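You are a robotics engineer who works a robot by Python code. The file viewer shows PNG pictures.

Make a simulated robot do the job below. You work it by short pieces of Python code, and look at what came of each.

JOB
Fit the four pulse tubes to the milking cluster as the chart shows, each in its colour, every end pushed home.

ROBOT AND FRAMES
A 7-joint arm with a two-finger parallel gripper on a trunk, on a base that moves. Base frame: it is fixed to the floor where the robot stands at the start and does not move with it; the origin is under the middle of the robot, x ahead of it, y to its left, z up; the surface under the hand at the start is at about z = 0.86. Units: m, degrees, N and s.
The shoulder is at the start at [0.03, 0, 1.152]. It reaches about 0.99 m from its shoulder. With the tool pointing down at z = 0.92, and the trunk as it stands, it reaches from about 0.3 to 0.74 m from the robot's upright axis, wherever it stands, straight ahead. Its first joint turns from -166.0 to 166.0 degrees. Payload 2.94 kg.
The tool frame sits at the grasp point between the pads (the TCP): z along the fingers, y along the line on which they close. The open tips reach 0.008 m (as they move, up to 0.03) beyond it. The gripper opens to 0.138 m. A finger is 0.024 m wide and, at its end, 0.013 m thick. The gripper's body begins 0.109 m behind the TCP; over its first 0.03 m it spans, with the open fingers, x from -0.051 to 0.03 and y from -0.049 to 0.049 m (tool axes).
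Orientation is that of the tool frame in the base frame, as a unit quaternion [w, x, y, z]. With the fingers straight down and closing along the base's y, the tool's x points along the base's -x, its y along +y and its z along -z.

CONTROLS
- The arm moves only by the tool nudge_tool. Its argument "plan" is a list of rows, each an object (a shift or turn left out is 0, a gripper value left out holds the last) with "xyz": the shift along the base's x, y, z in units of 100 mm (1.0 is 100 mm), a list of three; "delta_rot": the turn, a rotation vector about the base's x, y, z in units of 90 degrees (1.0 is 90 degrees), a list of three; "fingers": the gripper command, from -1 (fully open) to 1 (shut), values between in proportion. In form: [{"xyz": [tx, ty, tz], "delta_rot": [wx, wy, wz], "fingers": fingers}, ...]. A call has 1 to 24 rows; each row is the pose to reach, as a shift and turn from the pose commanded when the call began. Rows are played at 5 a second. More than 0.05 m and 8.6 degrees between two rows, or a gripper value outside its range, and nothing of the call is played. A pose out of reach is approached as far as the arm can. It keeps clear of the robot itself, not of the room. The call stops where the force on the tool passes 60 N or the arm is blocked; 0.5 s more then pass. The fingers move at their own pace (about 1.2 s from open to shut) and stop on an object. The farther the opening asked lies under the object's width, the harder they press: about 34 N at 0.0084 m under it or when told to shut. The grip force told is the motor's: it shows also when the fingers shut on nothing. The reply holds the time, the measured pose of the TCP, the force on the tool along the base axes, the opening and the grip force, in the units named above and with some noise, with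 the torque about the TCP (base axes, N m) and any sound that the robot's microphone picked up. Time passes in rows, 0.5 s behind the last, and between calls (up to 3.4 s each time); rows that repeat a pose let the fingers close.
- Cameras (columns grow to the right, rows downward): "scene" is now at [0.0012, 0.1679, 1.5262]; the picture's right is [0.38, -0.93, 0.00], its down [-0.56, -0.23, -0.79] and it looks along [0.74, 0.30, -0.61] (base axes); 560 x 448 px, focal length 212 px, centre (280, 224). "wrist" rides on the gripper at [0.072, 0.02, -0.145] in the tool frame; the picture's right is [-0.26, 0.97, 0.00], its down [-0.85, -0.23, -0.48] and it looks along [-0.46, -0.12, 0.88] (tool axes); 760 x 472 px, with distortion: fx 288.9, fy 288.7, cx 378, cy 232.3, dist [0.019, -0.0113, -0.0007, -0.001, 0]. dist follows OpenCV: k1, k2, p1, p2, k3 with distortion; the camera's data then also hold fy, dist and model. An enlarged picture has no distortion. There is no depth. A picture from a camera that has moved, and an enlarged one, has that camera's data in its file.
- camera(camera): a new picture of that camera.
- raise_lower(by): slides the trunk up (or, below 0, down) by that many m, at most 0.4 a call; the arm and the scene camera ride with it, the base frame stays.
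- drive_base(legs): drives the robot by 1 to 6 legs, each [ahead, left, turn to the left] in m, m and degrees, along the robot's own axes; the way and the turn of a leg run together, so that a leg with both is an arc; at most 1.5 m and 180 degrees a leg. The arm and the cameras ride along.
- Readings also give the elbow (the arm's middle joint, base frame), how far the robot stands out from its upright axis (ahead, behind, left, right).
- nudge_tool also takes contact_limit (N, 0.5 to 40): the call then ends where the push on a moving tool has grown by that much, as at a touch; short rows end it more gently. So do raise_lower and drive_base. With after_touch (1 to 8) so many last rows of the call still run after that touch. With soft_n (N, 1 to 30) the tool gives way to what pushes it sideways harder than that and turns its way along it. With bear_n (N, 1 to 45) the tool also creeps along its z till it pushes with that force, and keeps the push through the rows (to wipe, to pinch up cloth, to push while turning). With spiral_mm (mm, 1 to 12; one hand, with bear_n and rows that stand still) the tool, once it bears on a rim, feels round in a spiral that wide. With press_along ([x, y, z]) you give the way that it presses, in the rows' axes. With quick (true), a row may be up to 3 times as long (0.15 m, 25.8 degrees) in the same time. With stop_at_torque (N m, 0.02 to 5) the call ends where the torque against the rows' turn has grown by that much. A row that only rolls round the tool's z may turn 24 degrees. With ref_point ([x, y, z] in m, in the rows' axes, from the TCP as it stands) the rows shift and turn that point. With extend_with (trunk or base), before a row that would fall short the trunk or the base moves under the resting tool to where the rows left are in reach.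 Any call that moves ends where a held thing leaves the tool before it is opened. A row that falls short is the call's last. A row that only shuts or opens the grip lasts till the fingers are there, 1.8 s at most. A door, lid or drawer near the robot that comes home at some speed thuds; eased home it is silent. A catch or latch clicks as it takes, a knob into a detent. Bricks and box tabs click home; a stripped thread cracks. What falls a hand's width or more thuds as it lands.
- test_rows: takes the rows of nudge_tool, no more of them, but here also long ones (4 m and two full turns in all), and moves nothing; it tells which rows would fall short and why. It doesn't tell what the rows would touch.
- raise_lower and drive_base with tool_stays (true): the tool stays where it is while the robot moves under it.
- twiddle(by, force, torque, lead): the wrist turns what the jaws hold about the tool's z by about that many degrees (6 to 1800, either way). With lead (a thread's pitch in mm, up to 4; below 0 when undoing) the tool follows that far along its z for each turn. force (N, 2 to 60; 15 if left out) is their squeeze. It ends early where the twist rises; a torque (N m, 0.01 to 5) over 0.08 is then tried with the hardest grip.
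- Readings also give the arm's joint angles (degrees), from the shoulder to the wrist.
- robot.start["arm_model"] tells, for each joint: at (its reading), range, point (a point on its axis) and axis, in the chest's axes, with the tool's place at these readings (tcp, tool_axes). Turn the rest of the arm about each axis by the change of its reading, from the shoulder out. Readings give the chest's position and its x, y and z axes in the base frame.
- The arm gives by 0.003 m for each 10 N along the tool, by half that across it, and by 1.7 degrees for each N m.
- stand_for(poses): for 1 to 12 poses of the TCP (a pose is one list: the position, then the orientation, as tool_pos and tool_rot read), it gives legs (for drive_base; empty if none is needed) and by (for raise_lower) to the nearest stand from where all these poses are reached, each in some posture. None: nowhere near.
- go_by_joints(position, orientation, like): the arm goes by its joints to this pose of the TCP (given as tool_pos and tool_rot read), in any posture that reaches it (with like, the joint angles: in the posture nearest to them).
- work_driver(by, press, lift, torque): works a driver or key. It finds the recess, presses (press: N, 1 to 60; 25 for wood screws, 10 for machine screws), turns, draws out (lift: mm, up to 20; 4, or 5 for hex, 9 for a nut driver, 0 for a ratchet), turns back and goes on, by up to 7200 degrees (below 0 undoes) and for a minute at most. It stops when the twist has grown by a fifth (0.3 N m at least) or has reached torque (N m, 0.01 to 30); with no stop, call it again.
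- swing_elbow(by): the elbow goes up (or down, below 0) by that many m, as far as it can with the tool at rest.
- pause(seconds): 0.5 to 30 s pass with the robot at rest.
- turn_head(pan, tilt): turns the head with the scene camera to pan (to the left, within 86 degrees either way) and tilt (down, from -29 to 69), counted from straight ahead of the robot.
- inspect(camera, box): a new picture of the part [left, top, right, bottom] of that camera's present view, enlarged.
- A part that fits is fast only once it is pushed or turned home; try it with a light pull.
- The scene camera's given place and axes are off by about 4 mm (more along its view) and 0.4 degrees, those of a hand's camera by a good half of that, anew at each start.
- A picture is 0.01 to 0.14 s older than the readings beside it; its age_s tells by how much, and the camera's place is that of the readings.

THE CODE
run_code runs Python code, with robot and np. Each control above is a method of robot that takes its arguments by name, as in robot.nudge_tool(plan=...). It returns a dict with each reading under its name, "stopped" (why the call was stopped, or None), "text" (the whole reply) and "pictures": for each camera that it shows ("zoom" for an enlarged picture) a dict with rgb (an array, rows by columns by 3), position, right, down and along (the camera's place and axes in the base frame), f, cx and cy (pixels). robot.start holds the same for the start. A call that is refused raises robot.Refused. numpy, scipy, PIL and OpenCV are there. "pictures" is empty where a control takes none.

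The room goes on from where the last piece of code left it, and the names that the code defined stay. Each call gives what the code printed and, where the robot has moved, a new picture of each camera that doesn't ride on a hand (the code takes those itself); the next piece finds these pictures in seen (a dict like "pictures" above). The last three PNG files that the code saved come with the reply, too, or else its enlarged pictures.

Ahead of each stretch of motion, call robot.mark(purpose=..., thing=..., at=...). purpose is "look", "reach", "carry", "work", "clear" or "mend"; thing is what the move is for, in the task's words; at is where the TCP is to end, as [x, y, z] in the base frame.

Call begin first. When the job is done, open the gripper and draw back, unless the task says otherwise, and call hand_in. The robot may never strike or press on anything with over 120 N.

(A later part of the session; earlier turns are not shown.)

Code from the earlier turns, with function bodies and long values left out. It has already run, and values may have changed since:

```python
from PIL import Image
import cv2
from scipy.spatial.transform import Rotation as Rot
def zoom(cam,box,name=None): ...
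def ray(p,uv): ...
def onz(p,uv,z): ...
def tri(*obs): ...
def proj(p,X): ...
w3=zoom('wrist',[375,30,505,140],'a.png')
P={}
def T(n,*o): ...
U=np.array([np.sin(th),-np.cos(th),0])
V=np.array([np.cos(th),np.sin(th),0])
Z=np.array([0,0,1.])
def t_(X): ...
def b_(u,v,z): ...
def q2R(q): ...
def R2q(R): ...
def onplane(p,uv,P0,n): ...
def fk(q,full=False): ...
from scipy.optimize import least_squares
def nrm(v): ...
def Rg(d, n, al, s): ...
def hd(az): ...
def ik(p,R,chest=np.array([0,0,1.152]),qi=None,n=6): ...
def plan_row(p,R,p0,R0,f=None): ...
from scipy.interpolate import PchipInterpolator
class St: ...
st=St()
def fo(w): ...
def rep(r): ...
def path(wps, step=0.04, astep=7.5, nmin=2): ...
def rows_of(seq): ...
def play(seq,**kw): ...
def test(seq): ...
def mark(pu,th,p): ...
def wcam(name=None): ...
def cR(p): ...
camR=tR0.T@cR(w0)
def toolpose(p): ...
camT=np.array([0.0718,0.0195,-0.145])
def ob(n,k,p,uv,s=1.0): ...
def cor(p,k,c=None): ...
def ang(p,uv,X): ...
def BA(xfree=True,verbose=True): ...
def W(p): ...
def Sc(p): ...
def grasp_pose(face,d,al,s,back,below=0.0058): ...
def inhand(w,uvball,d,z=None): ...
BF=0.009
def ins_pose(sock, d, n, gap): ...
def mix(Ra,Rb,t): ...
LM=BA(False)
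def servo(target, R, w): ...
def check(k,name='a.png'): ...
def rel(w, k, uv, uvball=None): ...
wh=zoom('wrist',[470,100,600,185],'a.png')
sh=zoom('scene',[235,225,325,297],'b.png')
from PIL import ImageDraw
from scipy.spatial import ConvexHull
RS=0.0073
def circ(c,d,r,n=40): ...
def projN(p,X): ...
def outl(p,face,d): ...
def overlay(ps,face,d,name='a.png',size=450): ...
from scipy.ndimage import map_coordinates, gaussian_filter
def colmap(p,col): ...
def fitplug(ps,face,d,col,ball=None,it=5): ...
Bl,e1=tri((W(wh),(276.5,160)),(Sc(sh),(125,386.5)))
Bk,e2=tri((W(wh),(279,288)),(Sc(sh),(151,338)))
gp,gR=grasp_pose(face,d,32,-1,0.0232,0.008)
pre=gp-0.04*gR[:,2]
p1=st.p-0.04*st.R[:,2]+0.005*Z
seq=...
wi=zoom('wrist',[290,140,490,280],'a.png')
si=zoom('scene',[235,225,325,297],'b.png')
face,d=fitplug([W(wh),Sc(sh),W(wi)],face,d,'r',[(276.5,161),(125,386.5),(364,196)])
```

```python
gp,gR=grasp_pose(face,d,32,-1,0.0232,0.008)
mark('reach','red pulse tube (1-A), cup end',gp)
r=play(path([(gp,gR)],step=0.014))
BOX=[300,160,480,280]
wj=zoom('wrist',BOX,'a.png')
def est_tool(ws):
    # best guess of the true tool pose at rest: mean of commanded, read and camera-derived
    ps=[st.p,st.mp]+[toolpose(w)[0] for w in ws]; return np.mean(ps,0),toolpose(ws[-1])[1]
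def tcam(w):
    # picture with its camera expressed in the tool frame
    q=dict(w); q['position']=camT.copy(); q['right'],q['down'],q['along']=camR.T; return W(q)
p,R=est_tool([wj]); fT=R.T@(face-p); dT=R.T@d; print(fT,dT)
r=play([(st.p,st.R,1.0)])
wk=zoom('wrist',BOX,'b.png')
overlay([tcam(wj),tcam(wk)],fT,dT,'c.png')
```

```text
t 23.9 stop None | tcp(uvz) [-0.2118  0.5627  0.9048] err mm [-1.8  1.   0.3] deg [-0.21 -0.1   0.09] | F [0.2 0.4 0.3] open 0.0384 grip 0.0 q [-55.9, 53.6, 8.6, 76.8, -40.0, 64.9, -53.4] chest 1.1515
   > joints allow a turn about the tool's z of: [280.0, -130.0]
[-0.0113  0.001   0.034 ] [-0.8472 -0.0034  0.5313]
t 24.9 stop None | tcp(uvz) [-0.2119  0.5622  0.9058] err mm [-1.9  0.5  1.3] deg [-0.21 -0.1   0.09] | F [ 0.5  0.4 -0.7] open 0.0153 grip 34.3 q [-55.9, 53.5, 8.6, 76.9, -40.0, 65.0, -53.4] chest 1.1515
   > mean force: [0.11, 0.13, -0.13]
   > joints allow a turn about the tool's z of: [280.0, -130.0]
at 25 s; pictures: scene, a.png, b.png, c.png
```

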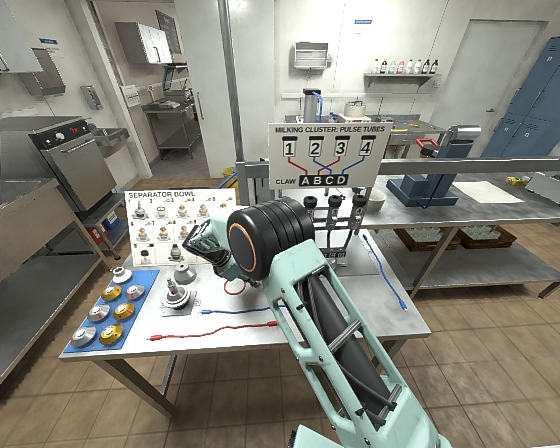

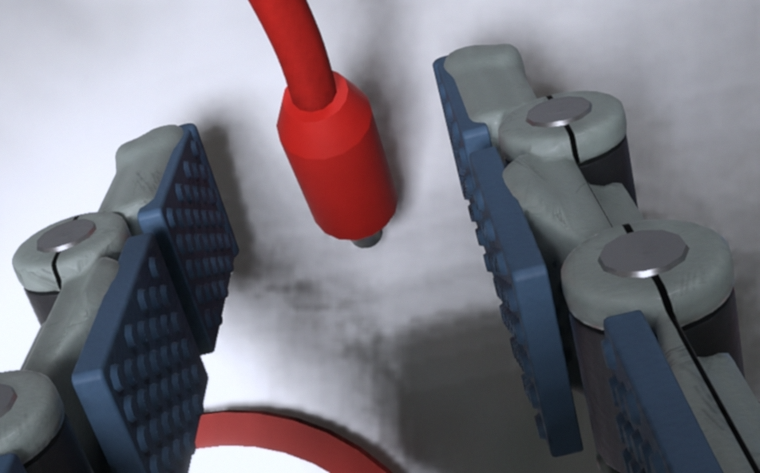

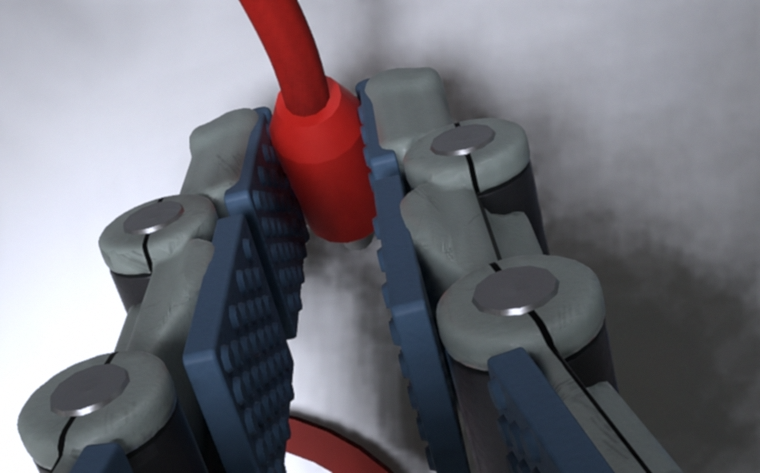

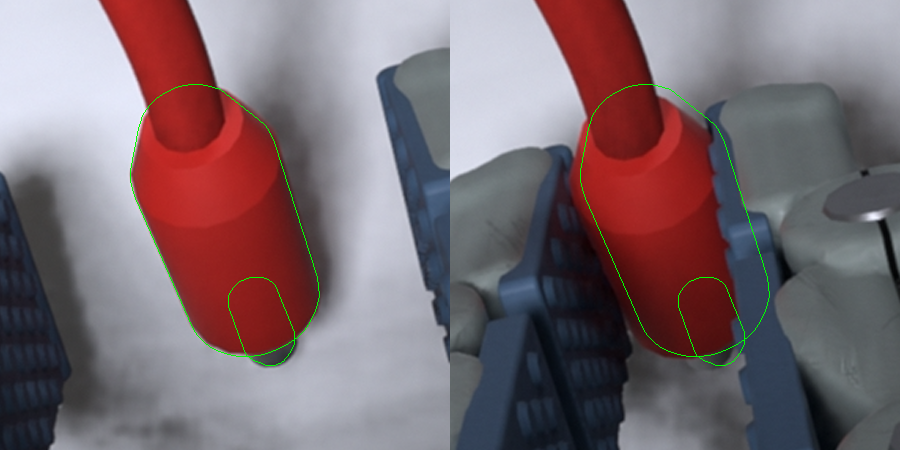

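```python
fT=np.array([-0.0114,-0.0003,0.034]); dT=nrm([dT[0],0,dT[2]]); ballT=fT+BF*dT
LM['1']=b_(-0.083,0.752,1.009); LM['4']=b_(0.2175,0.7533,1.0092)
hp,hR=ins_pose(LM['1'],V,-Z,0.024)
def viaface(X,t): R=mix(st.R,hR,t); return (X-R@fT,R)
seq=path([viaface(b_(-0.215,0.562,0.915),0.1),viaface(b_(-0.195,0.62,0.99),0.5),viaface(b_(-0.115,0.685,1.012),0.88),(hp,hR)]); test(seq)
mark('carry','red pulse tube (1-A), cup end',hp)
r=play(seq)
wl=zoom('wrist',[290,160,490,310],'a.png');wl0=wcam('b.png')
sl=zoom('scene',[245,185,345,265],'c.png')
print(proj(W(wl),LM['1']))
```

```text
18 rows: every row is in reach
t 29.2 stop None | tcp(uvz) [-0.0843  0.6992  1.0324] err mm [-1.  -1.1  0.7] deg [ 0.18  0.17 -0.13] | F [-0.4 -0.1  0. ] open 0.0148 grip 34.0 q [-39.6, 33.7, -5.2, 90.8, -7.0, 23.9, 16.5] chest 1.1515
   > joints allow a turn about the tool's z of: [200.0, -230.0]
[367.6271 219.3448]
at 30 s; pictures: scene, a.png, b.png, c.png
```

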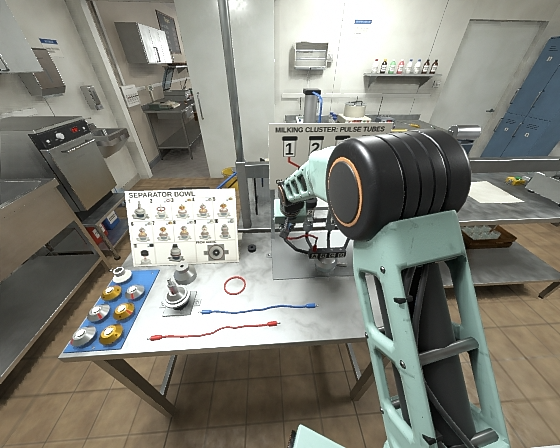

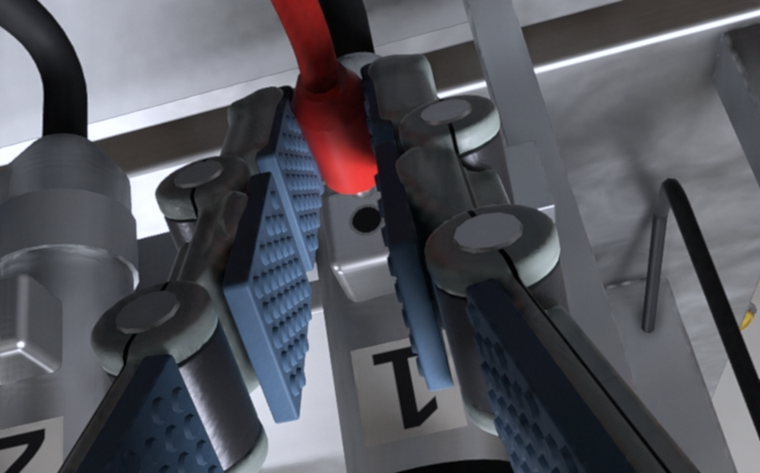

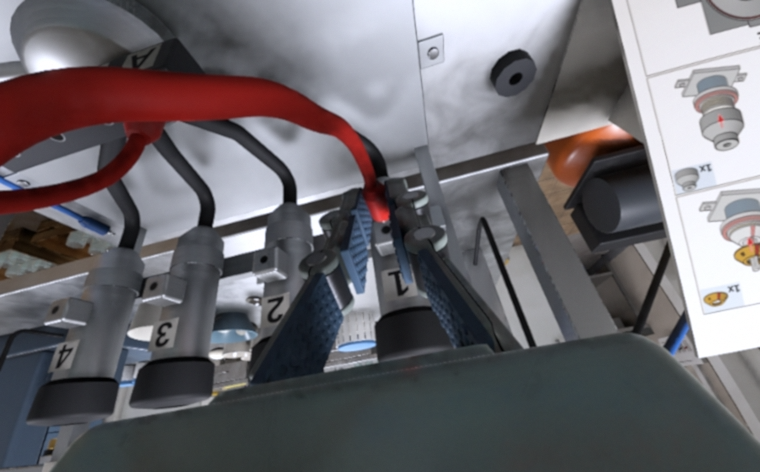

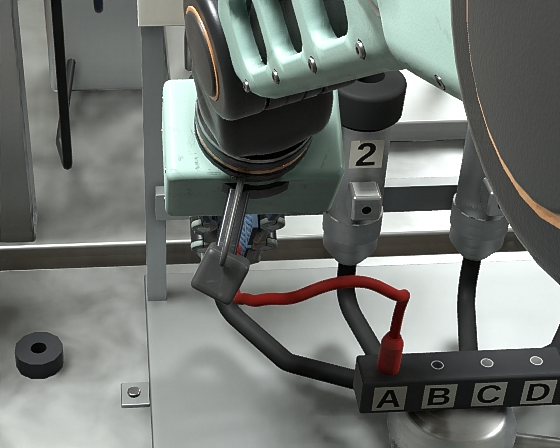

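```python
overlay([tcam(wk),tcam(wl)],fT,dT,'c.png')
e=rel(wl,'1',(367,220))
wl2=zoom('wrist',[30,220,300,350],'a.png')
for k in '234': print(proj(W(wl2),LM[k]))
print(t_(toolpose(wl)[0]-st.p)*1000,t_(toolpose(wl2)[0]-st.p)*1000)
```

```text
face-socket mm [ -2.0397 -25.1763   0.7416]
[658.7744 162.7674]
[350.0102 237.875 ]
[ 71.9606 304.9934]
[-1.9189 -1.1984  0.7738] [-1.6733 -1.0374  0.6257]
at 34 s; pictures: c.png, a.png
```

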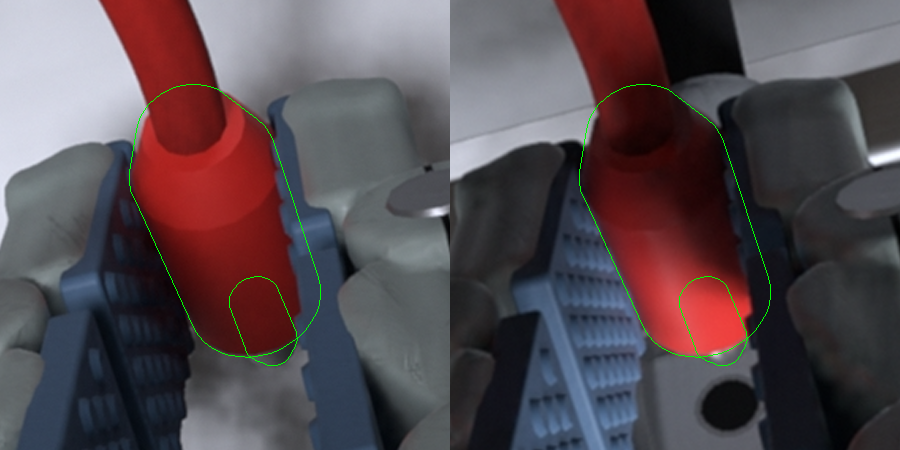

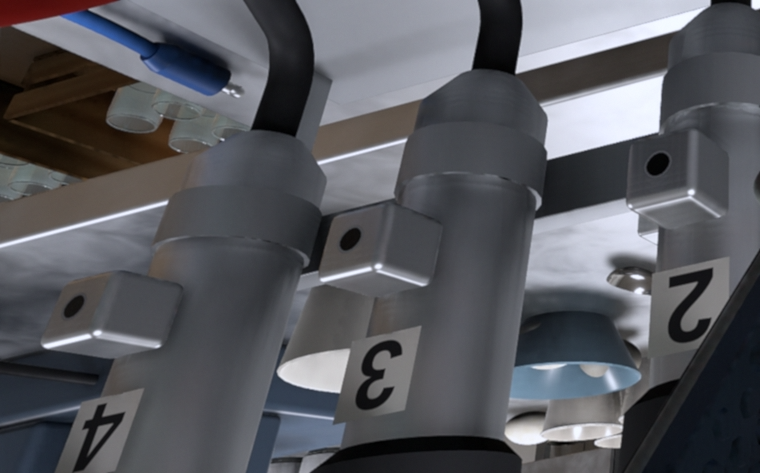

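```python
ob('1','w',wl,(367,220));ob('2','w',wl2,(657.5,163.5));ob('3','w',wl2,(350.5,239));ob('4','w',wl2,(73.7,306.3))
def check(k,name='a.png',box=[320,130,450,230]):
    w=zoom('wrist',box,name);p,R=toolpose(w); print('face-socket mm cam',t_(p+R@(ballT-BF*dT)-LM[k])*1000,'read',t_(st.mp+R@(ballT-BF*dT)-LM[k])*1000,'socket px',proj(W(w),LM[k])); return w
c=b_(0.0013,0,-0.0005)
tgt=st.p+c+0.0295*V
mark('work','red pulse tube (1-A), push home in cup 1',tgt)
seq=[(st.p+c*min(1,s/0.008)+s*V,st.R,1.0) for s in (0.004,0.008,0.011,0.0135,0.016,0.0185,0.021,0.0235,0.0255,0.0275,0.0295)]
r=play(seq,contact_limit=16)
w=check('1',box=BOX)
```

```text
t 36.0 stop None | tcp(uvz) [-0.0825  0.7249  1.0327] err mm [-0.5 -4.9  1.5] deg [-0.41  0.24  0.1 ] | F [ -1.7 -11.6   2.4] open 0.0148 grip 33.8 q [-37.4, 37.7, -3.6, 83.6, -6.1, 27.6, 14.5] chest 1.1509
   > joints allow a turn about the tool's z of: [200.0, -220.0]
   > heard: snap
face-socket mm cam [-0.4699  0.2224  1.3838] read [0.7497 0.4769 0.7812] socket px [343.0726 200.3517]
at 36 s; pictures: scene, a.png
```

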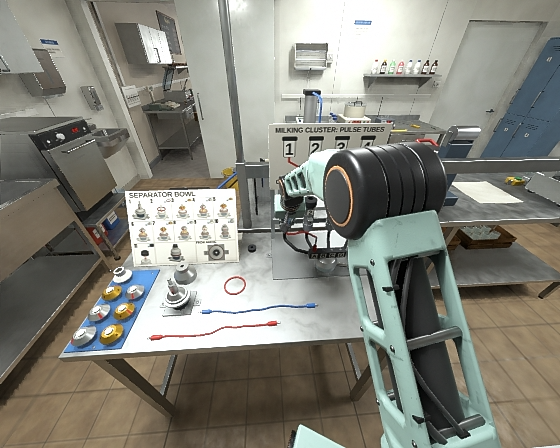

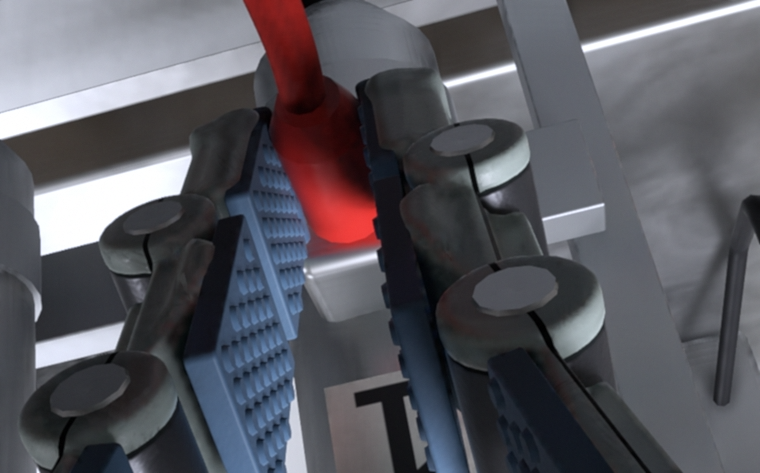

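```python
def pull(dirv,thing,extra=0.002):
    F=-(np.array(st.r['wrist_force'])@dirv); before=st.mp.copy()
    back=max(F,0)/2300+extra
    tgt=st.p-back*dirv
    mark('work',thing,tgt)
    r=play(path([(tgt,st.R)],step=0.004))
    F2=np.array(r['wrist_force'])@dirv; mv=(before-st.mp)@dirv
    print('pull N',round(F2,1),'moved mm',round(mv*1000,1)); return F2,mv
F2,mv=pull(V,'red pulse tube (1-A), light pull at cup 1')
w=check('1',box=BOX)
if F2>1.5:
    mark('clear','red pulse tube (1-A), cup end',st.p)
    r=play([(st.p,st.R,fo(0.034))])
    wm=wcam('b.png')
    sm=zoom('scene',[245,185,345,265],'c.png')
```

```text
t 36.8 stop None | tcp(uvz) [-0.0824  0.7246  1.0322] err mm [-0.4  1.9  1. ] deg [0.33 0.22 0.03] | F [-2.3  1.1  2.3] open 0.0148 grip 33.6 q [-37.6, 37.0, -3.8, 85.2, -6.2, 25.9, 14.7] chest 1.1519
   > joints allow a turn about the tool's z of: [200.0, -220.0]
pull N 1.1 moved mm 0.3
face-socket mm cam [1.2216 0.0242 0.9917] read [0.7768 0.5331 0.6729] socket px [352.9583 200.4019]
at 37 s; pictures: scene, a.png
```

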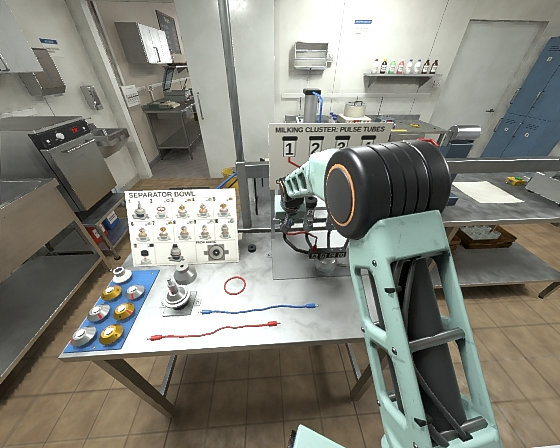

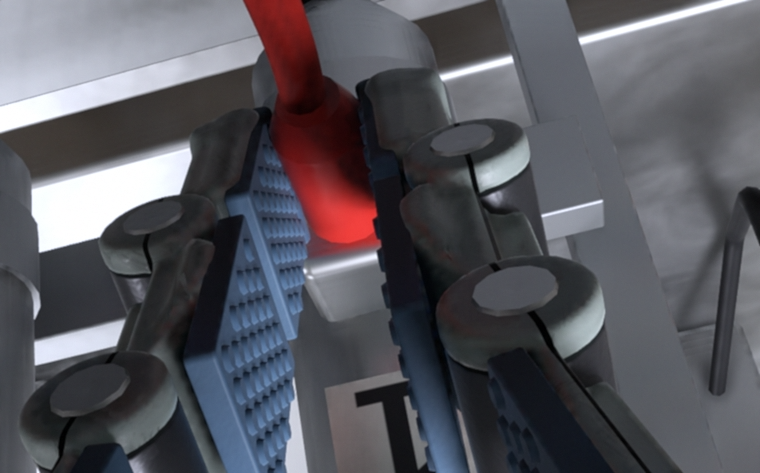

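```python
F2,mv=pull(V,'red pulse tube (1-A), light pull at cup 1',0.0015)
if F2>2:
    mark('clear','red pulse tube (1-A), cup end',st.p)
    r=play([(st.p+0.002*V,st.R,fo(0.034))])
    wm=wcam('b.png')
    sm=zoom('scene',[245,185,345,265],'c.png')
```

```text
t 37.3 stop None | tcp(uvz) [-0.0834  0.724   1.0321] err mm [-1.4  2.7  0.9] deg [0.6  0.27 0.07] | F [-2.1  3.8  0.9] open 0.0148 grip 33.5 q [-37.9, 36.9, -4.1, 85.4, -6.4, 25.5, 15.0] chest 1.1519
   > joints allow a turn about the tool's z of: [200.0, -220.0]
pull N 3.8 moved mm 0.6
t 38.0 stop None | tcp(uvz) [-0.0827  0.7231  1.0316] err mm [-0.7 -0.1  0.4] deg [ 0.22 -0.27  0.12] | F [-0.3  0.4 -0.9] open 0.0335 grip 0.1 q [-38.2, 37.2, -4.4, 85.1, -6.6, 26.2, 15.1] chest 1.1519
   > joints allow a turn about the tool's z of: [200.0, -220.0]
at 38 s; pictures: scene, b.png, c.png
```

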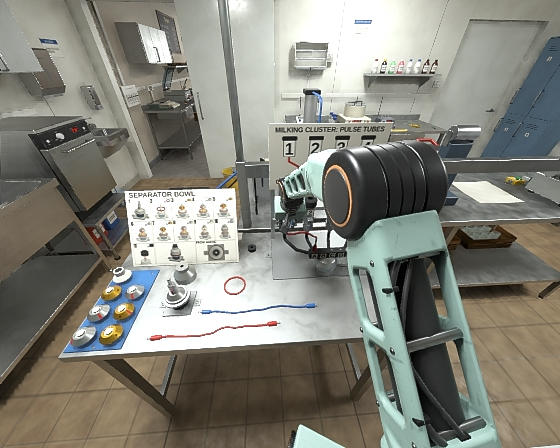

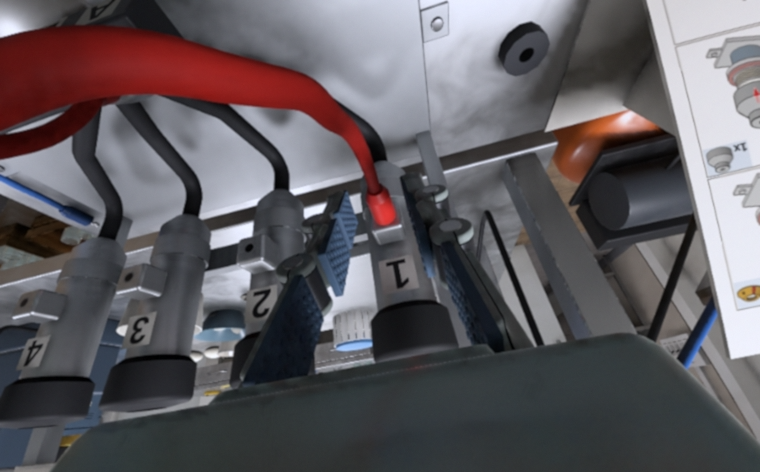

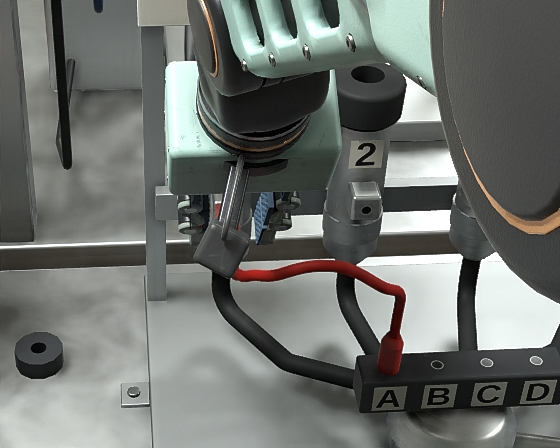

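```python
from scipy.optimize import minimize
NS=16; LS=0.0203
def rod_energy(X,fr,Lg,tw0):
    # X (B,NS+3,3): face0, back0, ..., back1, face1 ; fr=(m0,m1) material dirs or None ; units EI=1
    E=np.diff(X,axis=1); l=np.linalg.norm(E,axis=2); t=E/l[...,None]
    l0=np.r_[0.031,[LS]*NS,0.031]
    c=(t[:,1:]*t[:,:-1]).sum(2)
    e=(2*(1-c)/(1+c+1e-6)).sum(1)/LS+0.5*2e6*((l-l0)**2).sum(1)
    m=np.r_[0.04,0.04,[LS]*(NS-1),0.04,0.04]
    e=e+(X[...,2]*m).sum(1)/Lg**3
    tw=np.zeros(len(X))
    if fr is not None:
        u=np.tile(fr[0],(len(X),1))
        for i in range(NS+1):
            a,b=t[:,i],t[:,i+1]; u=u-((u*b).sum(1)/(1+(a*b).sum(1)))[:,None]*(a+b)
        tw=np.arctan2((np.cross(u,fr[1])*t[:,-1]).sum(1),u@fr[1]); tw=tw0+(tw-tw0+np.pi)%(2*np.pi)-np.pi
        e=e+0.5*0.7*tw**2/(NS*LS)
    return e,tw
def dens(X): return np.concatenate([X,(2*X[:,1:]+X[:,:-1])/3,(X[:,1:]+2*X[:,:-1])/3],1)
def envE(X,obst):
    D=dens(X); e=(np.clip(0.869-X[...,2],0,None)**2).sum(1)
    q=np.abs(D-np.array([0.068,0.6425,0.91]))-np.array([0.066,0.013,0.04]); sd=np.linalg.norm(np.clip(q,0,None),axis=2)+np.minimum(q.max(2),0); e+=(np.clip(0.009-sd,0,None)**2).sum(1)
    e+=(np.clip(X[...,1]-0.765,0,None)**2).sum(1)
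    if obst is not None and len(obst):
        i,j=np.nonzero(np.linalg.norm(D[0][:,None]-obst[None,:,:3],axis=2)<obst[None,:,3]+0.002)
        if len(i): e+=(np.clip(obst[j,3]-np.linalg.norm(D[:,i]-obst[j,:3],axis=2),0,None)**2).sum(1)
    return 3e5*e
def relax(X,free,fr,Lg,tw0=0,obst=None,it=400):
    X=X.copy(); idx=np.array(free); n=len(idx)*3; I=np.eye(n).reshape(n,-1,3)*1e-7
    def f(x):
        B=np.tile(X,(2*n+1,1,1)); B[:,idx]=x.reshape(-1,3)*0.002; B[1:n+1,idx]+=I; B[n+1:,idx]-=I
        e=rod_energy(B,fr,Lg,tw0)[0]+envE(B,obst); return e[0],(e[1:n+1]-e[n+1:])/2e-7*0.002
    s=minimize(f,X[idx].ravel()/0.002,jac=True,method='L-BFGS-B',options=dict(maxiter=it,maxcor=30,ftol=1e-13))
    X[idx]=s.x.reshape(-1,3)*0.002; return X,rod_energy(X[None],fr,Lg,tw0)[1][0]
def arch(sock,phi,Lg):
    h=np.array([-np.cos(np.radians(phi)),-np.sin(np.radians(phi)),0]); X=[sock,sock+0.031*Z]
    for i in range(NS+1):
        a=min(0.4*(i+1),2.3); X.append(X[-1]+(LS if i<NS else 0.031)*(np.cos(a)*Z+np.sin(a)*h))
    return relax(np.array(X),range(2,NS+3),None,Lg,it=1500)[0]
import time
for Lg in (0.10,0.12,0.14,0.16):
    t0=time.time(); X=arch(t_(LM['A'])+0.022*Z,0,Lg); dd_=nrm(X[-1]-X[-2]); print(Lg,X[-1]-X[0],X[:,2].max(),np.degrees(np.arcsin(dd_[2])),time.time()-t0)
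```

```text
0.1 [-0.2784  0.     -0.1129] 1.044454901992221 -30.94655324924629 0.1907331943511963
0.12 [-0.2577  0.     -0.1128] 1.0531370112990124 -51.52093404124857 0.17961668968200684
0.14 [-0.2432  0.     -0.1128] 1.0578694270715265 -60.756797933475376 0.2315046787261963
0.16 [-0.294   0.     -0.0101] 1.0785816164331365 -37.26521937838196 0.22890853881835938
at 38 s; pictures: none, as the robot has not moved
```

```python
Lg=0.142
TB=np.array([U,V,Z])
def hand_spheres(p,R,op=0.015):
    L=[]
    for sy in (-1,1):
        for z in np.arange(0.02,-0.06,-0.01):
            for x in (-0.005,0.005): L.append((x,sy*(op/2+0.008),z,0.009))
        for z in (-0.07,-0.085,-0.1): L.append((0,sy*0.028,z,0.013))
    for z in (-0.13,-0.155,-0.18):
        for x in (-0.03,-0.01,0.01):
            for y in (-0.03,-0.01,0.01,0.03): L.append((x,y,z,0.021))
    L+= [(0.078,0.02,-0.158,0.021),(0.05,0.01,-0.17,0.012)]
    L=np.array(L); return np.c_[(p+L[:,:3]@R.T)@TB.T,L[:,3]+0.0035]
def tube_obst(X):
    P_=np.vstack([X[:-1]+(X[1:]-X[:-1])*s for s in np.arange(0,1,0.2)]); r=np.tile(np.r_[0.011,[0.0075]*NS,0.011],5); return np.c_[P_,r]
def sim_carry(X,k,vias,others,dpsi=0,al=32):
    face_=b_(*X[-1]); d_=nrm(b_(*(X[-1]-X[-2]))); n=nrm(-Z+(Z@d_)*d_); n=Rot.from_rotvec(-d_*np.radians(dpsi)).apply(n)
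    R0=Rg(d_,n,al,-1); R1=Rg(V,-Z,al,-1); m0=np.array([1.,0,0])
    tw=rod_energy(X[None],(m0,t_(R0[:,1])),Lg,0)[1][0]; m0=Rot.from_rotvec(Z*tw).apply(m0); tw=rod_energy(X[None],(m0,t_(R0[:,1])),Lg,0)[1][0]
    ts=[0]+[v[1] for v in vias]+[1]; fp=PchipInterpolator(ts,np.array([X[-1]]+[v[0] for v in vias]+[t_(LM[k])]))
    ob_=np.vstack([tube_obst(o) for o in others]) if others else np.zeros((0,4)); H=[X]
    for t in np.linspace(0,1,90)[1:]:
        R=mix(R0,R1,t); F=fp(t); X=X.copy(); sh_=F-0.031*t_(R@nrm([-np.cos(np.radians(al)),0,np.sin(np.radians(al))]))-X[-2]
        X[1:-1]+=np.linspace(0,1,NS+1)[:,None]**2*sh_; X[-1]=F
        X,tw=relax(X,range(2,NS+1),(m0,t_(R[:,1])),Lg,tw,np.vstack([ob_,hand_spheres(b_(*F)-R@fT,R)]),it=120); H.append(X)
    X2,tw=relax(X,range(2,NS+1),(m0,t_(R[:,1])),Lg,tw,ob_,it=1000); print(k,'twist',np.degrees(tw))
    return X2,H
def draw(sets,name='a.png'):
    im=Image.new('RGB',(1200,420*len(sets)),'white'); dr=ImageDraw.Draw(im)
    for r_,tubes in enumerate(sets):
        oy=420*r_
        views=[lambda P:(200+P[0]*800,oy+400-(P[1]-0.36)*800),lambda P:(660+P[0]*800,oy+380-(P[2]-0.85)*800),lambda P:(880+(P[1]-0.4)*800,oy+380-(P[2]-0.85)*800)]
        for vw in views:
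            for k in 'ABCD1234': q=vw(t_(LM[k])); dr.text((q[0]+4,q[1]+4),k,fill='black')
            for X,col,wd in tubes: dr.line([vw(P) for P in X],fill=col,width=wd)
    im.save(name)
XA0=arch(t_(LM['A']),19,Lg)
XA,HA=sim_carry(XA0,'1',[((-0.215,0.562,0.915),0.1),((-0.195,0.62,0.99),0.5),((-0.115,0.685,1.012),0.88)],[])
print(HA[-1]); 
im=Image.fromarray(sm['rgb']);dr=ImageDraw.Draw(im);dr.line([tuple(proj(Sc(sm),b_(*P))) for P in HA[-1]],fill='lime');im.save('b.png')
draw([[(XA,'red',4),(HA[-1],'orange',2),(XA0,'gray',1)]])
```

```text
1 twist 63.499140094889
[[ 0.0174  0.6422  0.9598]
 [ 0.0174  0.6422  0.9908]
 [ 0.0174  0.6378  1.0105]
 [ 0.0158  0.6299  1.0291]
 [ 0.0113  0.6199  1.0462]
 [ 0.0027  0.6091  1.061 ]
 [-0.0105  0.5992  1.0726]
 [-0.0281  0.5921  1.0798]
 [-0.0481  0.5898  1.0816]
 [-0.0676  0.5931  1.0778]
 [-0.0838  0.6018  1.0694]
 [-0.0947  0.6147  1.0582]
 [-0.0998  0.6301  1.0461]
 [-0.0999  0.6469  1.0347]
 [-0.0966  0.6643  1.0249]
 [-0.0915  0.6823  1.0172]
 [-0.0864  0.7012  1.0118]
 [-0.083   0.721   1.009 ]
 [-0.083   0.752   1.009 ]]
at 38 s; pictures: b.png, a.png
```

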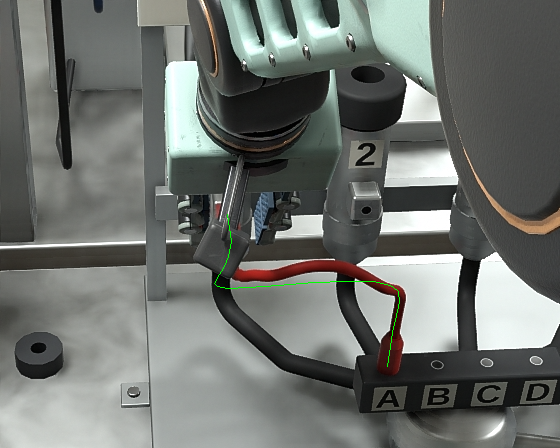

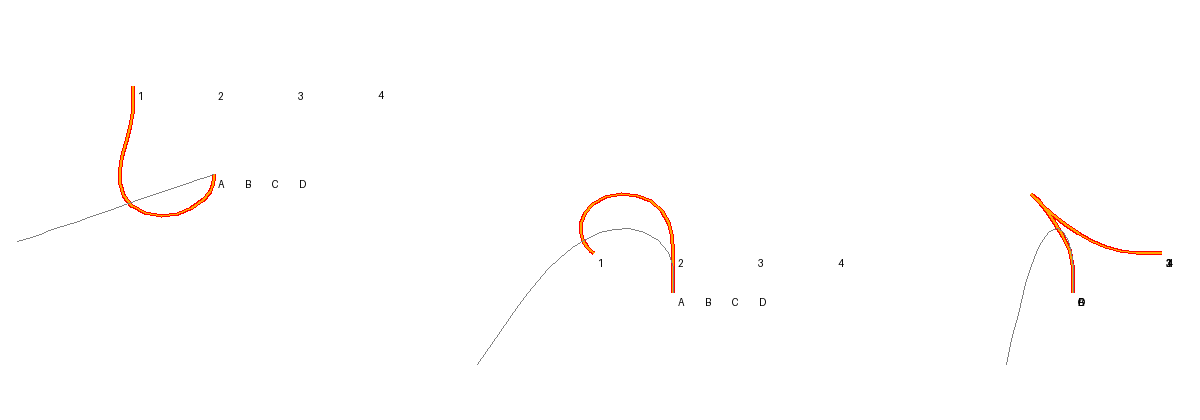

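```python
XB0=arch(t_(LM['B']),50,Lg); XC0=arch(t_(LM['C']),60,Lg); print(XB0[-1],XC0[-1])
XB1,HB1=sim_carry(XB0,'3',[(XB0[-1]+[-0.01,-0.01,0.07],0.15),((-0.06,0.50,1.10),0.5),((0.03,0.64,1.11),0.75),((0.11,0.70,1.03),0.92)],[XA])
XB2,HB2=sim_carry(XB0,'3',[(XB0[-1]+[0.02,-0.02,0.07],0.15),((0.06,0.48,1.06),0.5),((0.14,0.62,1.06),0.8),((0.12,0.70,1.02),0.93)],[XA])
XC1,HC1=sim_carry(XC0,'2',[(XC0[-1]+[-0.01,-0.01,0.07],0.15),((0.0,0.50,1.08),0.5),((0.02,0.62,1.10),0.75),((0.017,0.70,1.03),0.92)],[XA,XB0])
draw([[(XA,'red',4),(XB0,'gray',1),(XB1,'orange',4),(HB1[-1],'orange',1)],[(XA,'red',4),(XB2,'orange',4),(HB2[-1],'orange',1)],[(XA,'red',4),(XB0,'orange',4),(XC0,'gray',1),(XC1,'blue',4)]])
```

```text
[-0.1155  0.4438  0.869 ] [-0.0443  0.418   0.869 ]
3 twist 41.315266229430286
3 twist 41.31686253546728
2 twist 29.300468711103864
at 38 s; pictures: a.png
```

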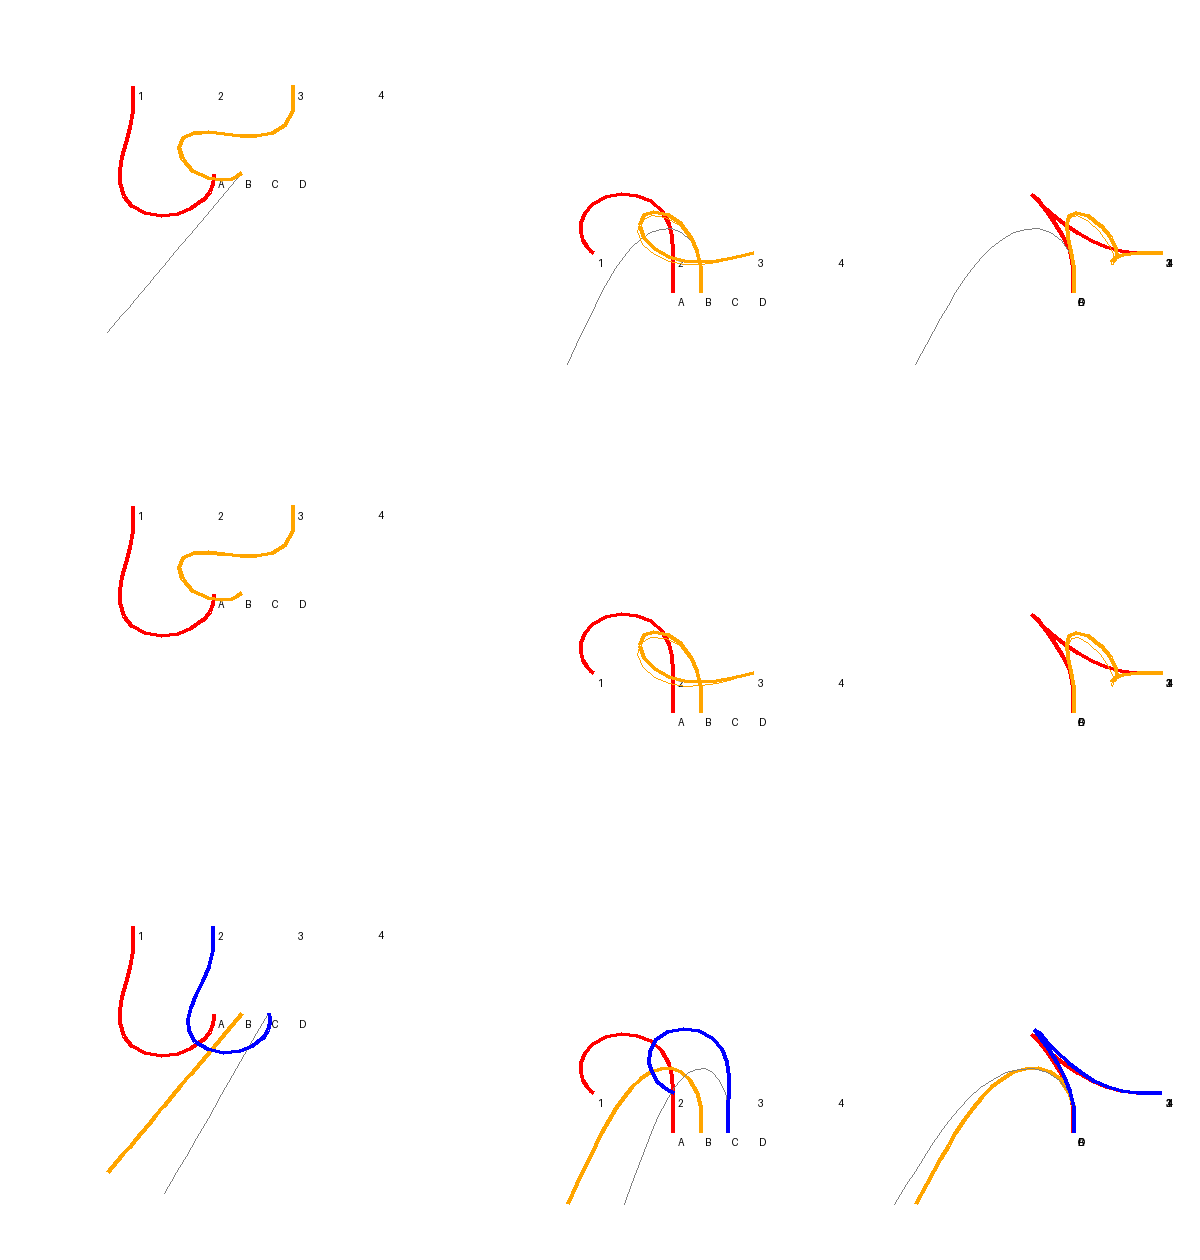

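```python
LM0=dict(LM); LM=BA(False,False)
for k in 'ABCD1234': print(k,t_(LM[k]))
sn=zoom('scene',[245,280,335,352],'b.png')
def init(n): 
    f=P[n+'_face']+b_(0.004,0.003,0); f[2]=0.867; d=P[n+'_tip']-P[n+'_back']; d[2]=0; return f,nrm(d)
fR2,dR2=fitplug([W(w3),Sc(sn)],*init('R2R'),'r',[(324.5,127.5),None],it=8)
fB1,dB1=fitplug([W(w3),Sc(sn)],*init('B1R'),'b',[(163,437),None],it=8)
overlay([W(w3),Sc(sn)],fR2,dR2,'a.png',300);overlay([W(w3),Sc(sn)],fB1,dB1,'c.png',300)
```

```text
cost 9.304316124988855 128 w off(tool) mm [-3.9389 -1.6472  0.8138] [-0.0429  0.1323 -0.025 ] s [3.5485 0.0495 5.3902] [ 0.1784  0.2226 -0.2   ] finger [-0.      0.0067  0.0276] [0.0002 0.0005 0.0009]
A [0.0175 0.6422 0.9598]
B [0.0513 0.6425 0.9597]
C [0.0854 0.6427 0.9598]
D [0.1194 0.6425 0.9603]
1 [-0.0829  0.7511  1.0097]
2 [0.0173 0.7523 1.0091]
3 [0.1174 0.753  1.0092]
4 [0.218  0.7538 1.0093]
face [-0.1347  0.4193  0.8646] d [ 0.9947  0.0843 -0.0597] n [97, 98] rms 0.99 off [-0.4 -0.1 -0.2  0.4  0.1  0.1]
face [-0.0021  0.4727  0.8663] d [ 0.9999  0.0109 -0.0054] n [94, 96] rms 0.4 off [-0.2 -0.2 -0.1  0.2  0.2  0.1]
at 38 s; pictures: b.png, a.png, c.png
```

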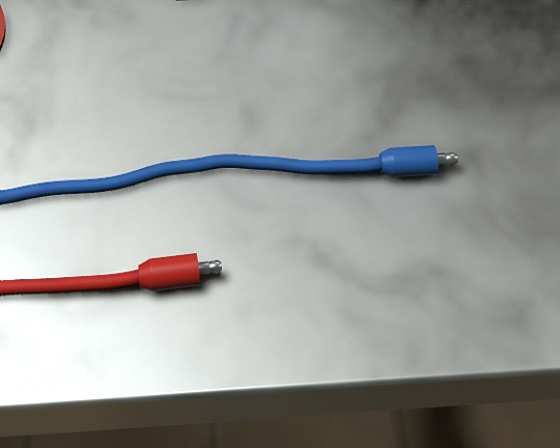

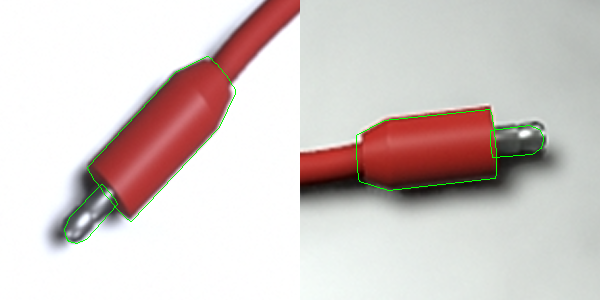

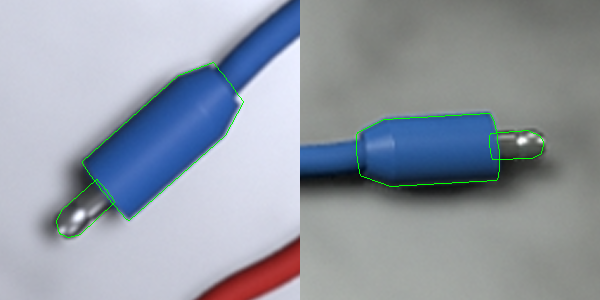

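```python
ZA=0.867
face=fR2.copy();face[2]=ZA; d=nrm([dR2[0],dR2[1],0])
gp,gR=grasp_pose(face,d,42,1,0.0205,0.006)
def clearance(seq,tubes,op=0.034):
    ob_=np.vstack([tube_obst(o) for o in tubes]); out=[]
    for p,R,f in seq:
        h=hand_spheres(p,R,op); out.append((np.linalg.norm(h[:,None,:3]-ob_[None,:,:3],axis=2)-h[:,None,3]).min())
    print('tube clearance mm',np.round(np.array(out)*1000))
def fixed_clear(seq,op=0.034):
    out=[]
    for p,R,f in seq:
        h=hand_spheres(p,R,op); h=np.vstack([h]+[np.r_[t_(p-s*R[:,2]),0.055] for s in (0.22,0.27)]); c=h[:,:3]; r_=h[:,3]-0.0035
        def box(lo,hi):
            q=np.maximum(np.array(lo)-c,c-np.array(hi)); return (np.linalg.norm(np.clip(q,0,None),axis=1)+np.minimum(q.max(1),0)-r_).min()
        out.append(min(box((-0.15,0.82,0.86),(0.30,0.85,1.37)),box((-0.11,0.766,0.94),(0.245,0.82,1.10)),box((0.0,0.629,0.86),(0.137,0.657,0.96)),box((0.025,0.6,0.86),(0.15,0.69,0.925)),box((-0.53,0.46,0.86),(-0.43,0.56,0.98)),box((-0.75,0.65,0.86),(-0.3,0.75,1.1))))
    print('fixture clearance mm',np.round(np.array(out)*1000))
seq=path([(st.p+b_(0,-0.012,0.045),st.R),(b_(-0.155,0.60,1.125),mix(st.R,gR,0.25)),(b_(-0.175,0.45,1.04),mix(st.R,gR,0.7)),(gp+0.07*Z,mix(st.R,gR,0.95)),(gp+0.025*Z,gR)]); test(seq); clearance(seq,[XA]); fixed_clear(seq)
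```

```text
18 rows: every row is in reach
tube clearance mm [ 23.  44.  49.  46.  45.  50.  55.  67.  81.  98. 116. 133. 147. 160.
 174. 187. 204. 210.]
fixture clearance mm [ 23.  38.  63.  91. 122. 126. 138. 156. 175. 172. 167. 165. 166. 172.
 178. 156. 124. 111.]
at 38 s; pictures: scene
```

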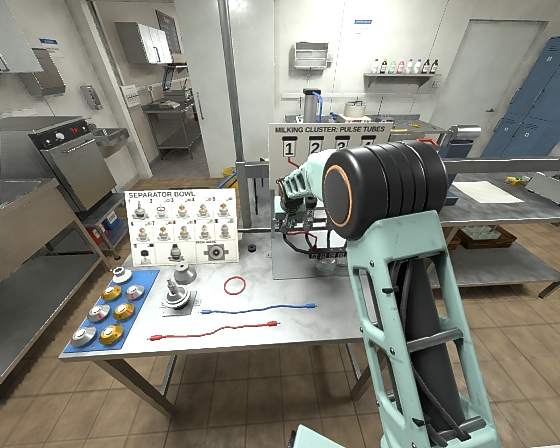

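```python
mark('reach','red pulse tube (3-B), claw end',gp)
r=play(seq)
wn=zoom('wrist',[300,140,480,260],'a.png')
so=zoom('scene',[245,280,335,352],'b.png')
face,d=fitplug([W(wn),Sc(sn)],face,d,'r',None,it=8)
overlay([W(wn),Sc(sn)],face,d,'c.png',300)
```

```text
t 42.1 stop None | tcp(uvz) [-0.1653  0.4146  0.9113] err mm [-0.5 -2.1 -3.3] deg [-0.16 -0.12  0.18] | F [-0.1  0.6  0.1] open 0.0335 grip 0.0 q [-63.4, 46.7, 8.1, 97.3, -38.7, 72.5, -25.7] chest 1.1525
   > joints allow a turn about the tool's z of: [240.0, -160.0]
face [-0.1355  0.4186  0.8684] d [ 0.9974  0.0722 -0.0025] n [90, 84] rms 0.48 off [ 0.   1.   0.1 -0.  -1.  -0.1]
at 42 s; pictures: scene, a.png, b.png, c.png
```

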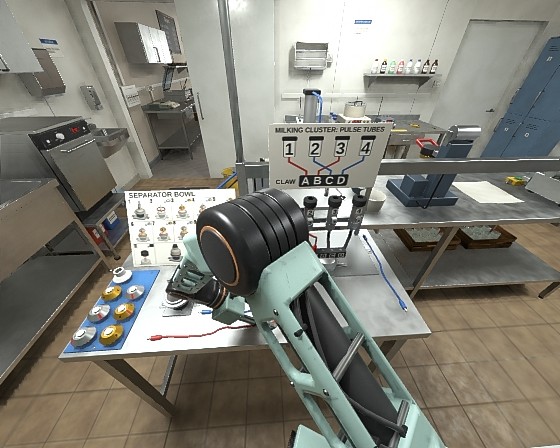

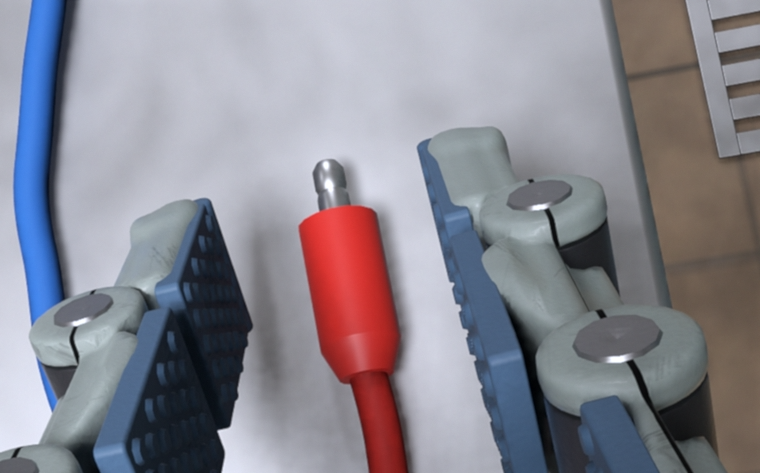

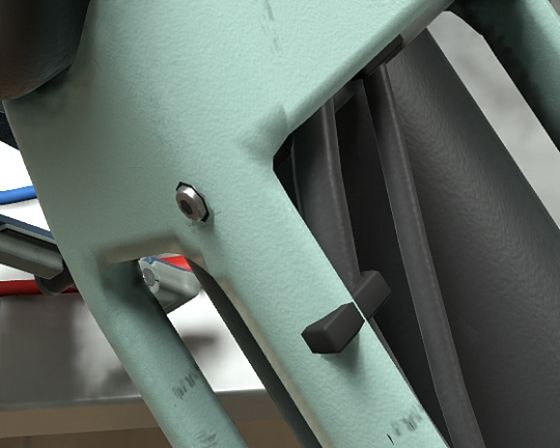

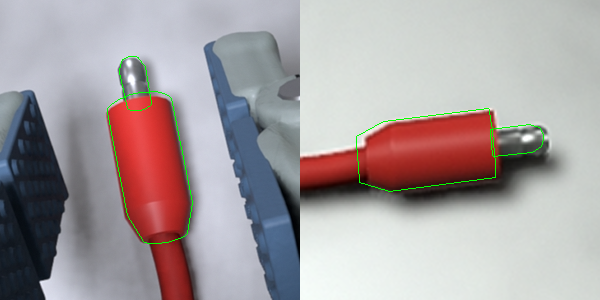

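```python
face=b_(-0.1350,0.4190,ZA); d=nrm([d[0],d[1],0])
gp,gR=grasp_pose(face,d,42,1,0.0207,0.0055)
mark('reach','red pulse tube (3-B), claw end',gp)
r=play(path([(gp,gR)],step=0.006),contact_limit=4)
if not r['stopped']:
    r=play([(st.p,st.R,1.0)])
wo=zoom('wrist',[310,140,470,280],'a.png')
p,R=est_tool([wo]); fT=R.T@(face-p); dT=R.T@d; print(fT,dT); fT[1]=-0.0003; dT=nrm([dT[0],0,dT[2]])
overlay([tcam(wo)],fT,dT,'c.png')
```

```text
t 43.6 stop None | tcp(uvz) [-0.1654  0.4153  0.8903] err mm [-0.1 -1.5  0.2] deg [ 0.01 -0.2   0.17] | F [-0.5 -0.2 -1.1] open 0.0335 grip 0.0 q [-63.4, 49.5, 7.7, 96.5, -39.1, 70.8, -24.3] chest 1.1525
   > joints allow a turn about the tool's z of: [240.0, -160.0]
t 44.4 stop None | tcp(uvz) [-0.1652  0.4153  0.8902] err mm [ 0.1 -1.5  0.1] deg [ 0.01 -0.2   0.17] | F [-0.7 -0.8 -0.5] open 0.015 grip 33.9 q [-63.4, 49.5, 7.7, 96.5, -39.1, 70.7, -24.3] chest 1.1525
   > mean force: [0.04, 0.16, -0.02]
   > joints allow a turn about the tool's z of: [240.0, -160.0]
[ 0.0071 -0.      0.0375] [0.7433 0.0043 0.6689]
at 44 s; pictures: scene, a.png, c.png
```

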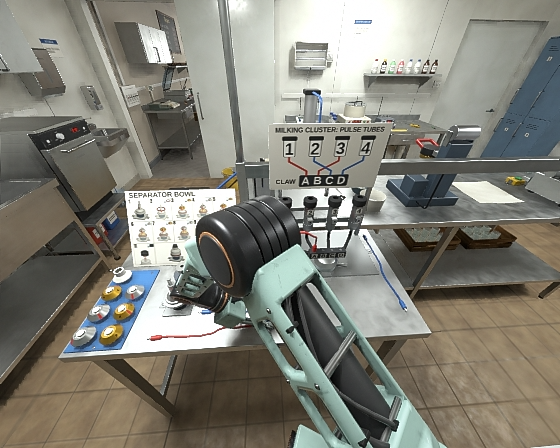

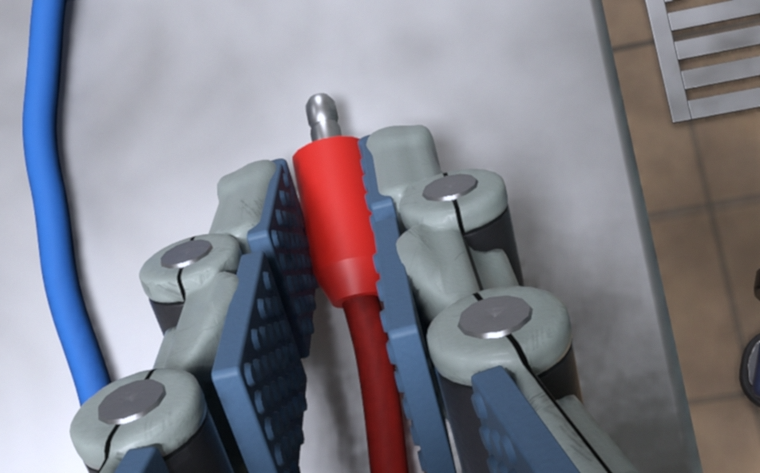

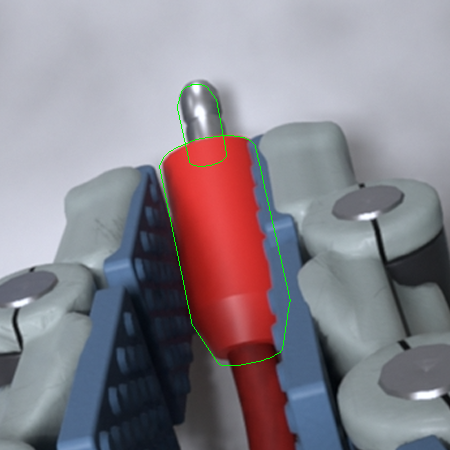

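```python
fT=fT+np.array([0.0002,0.0003,0]); ballT=fT+BF*dT
hp,hR=ins_pose(LM['B'],-Z,hd(70),0.021)
seq=path([viaface(b_(-0.125,0.42,0.905),0.06),viaface(b_(-0.01,0.46,0.99),0.55),viaface(b_(0.05,0.58,0.992),0.93),viaface(b_(0.0513,0.637,0.988),1),(hp,hR)]); test(seq); clearance(seq,[XA],0.015); fixed_clear(seq,0.015)
mark('carry','red pulse tube (3-B), claw end',hp)
r=play(seq)
w=check('B');wq=wcam('b.png')
sq=zoom('scene',[235,195,385,315],'c.png')
```

```text
15 rows: every row is in reach
tube clearance mm [202. 178. 157. 139. 122. 111. 106. 103. 102.  92.  78.  59.  40.  29.
  23.]
fixture clearance mm [122. 167. 196. 192. 179. 167. 156. 144. 129. 112.  93.  68.  46.  35.
  25.]
t 48.0 stop None | tcp(uvz) [0.0751 0.6339 1.0127] err mm [ 2.2 -0.8  1.5] deg [ 0.03 -0.17 -0.11] | F [ 0.4  0.3 -0.3] open 0.015 grip 34.0 q [10.4, 48.7, 17.3, 78.0, 39.3, 64.4, -114.3] chest 1.1511
   > joints allow a turn about the tool's z of: [300.0, -110.0]
face-socket mm cam [ 3.2216 -0.3441 22.1442] read [ 2.3126 -0.7446 22.4588] socket px [311.5066 127.9722]
at 49 s; pictures: scene, a.png, b.png, c.png
```

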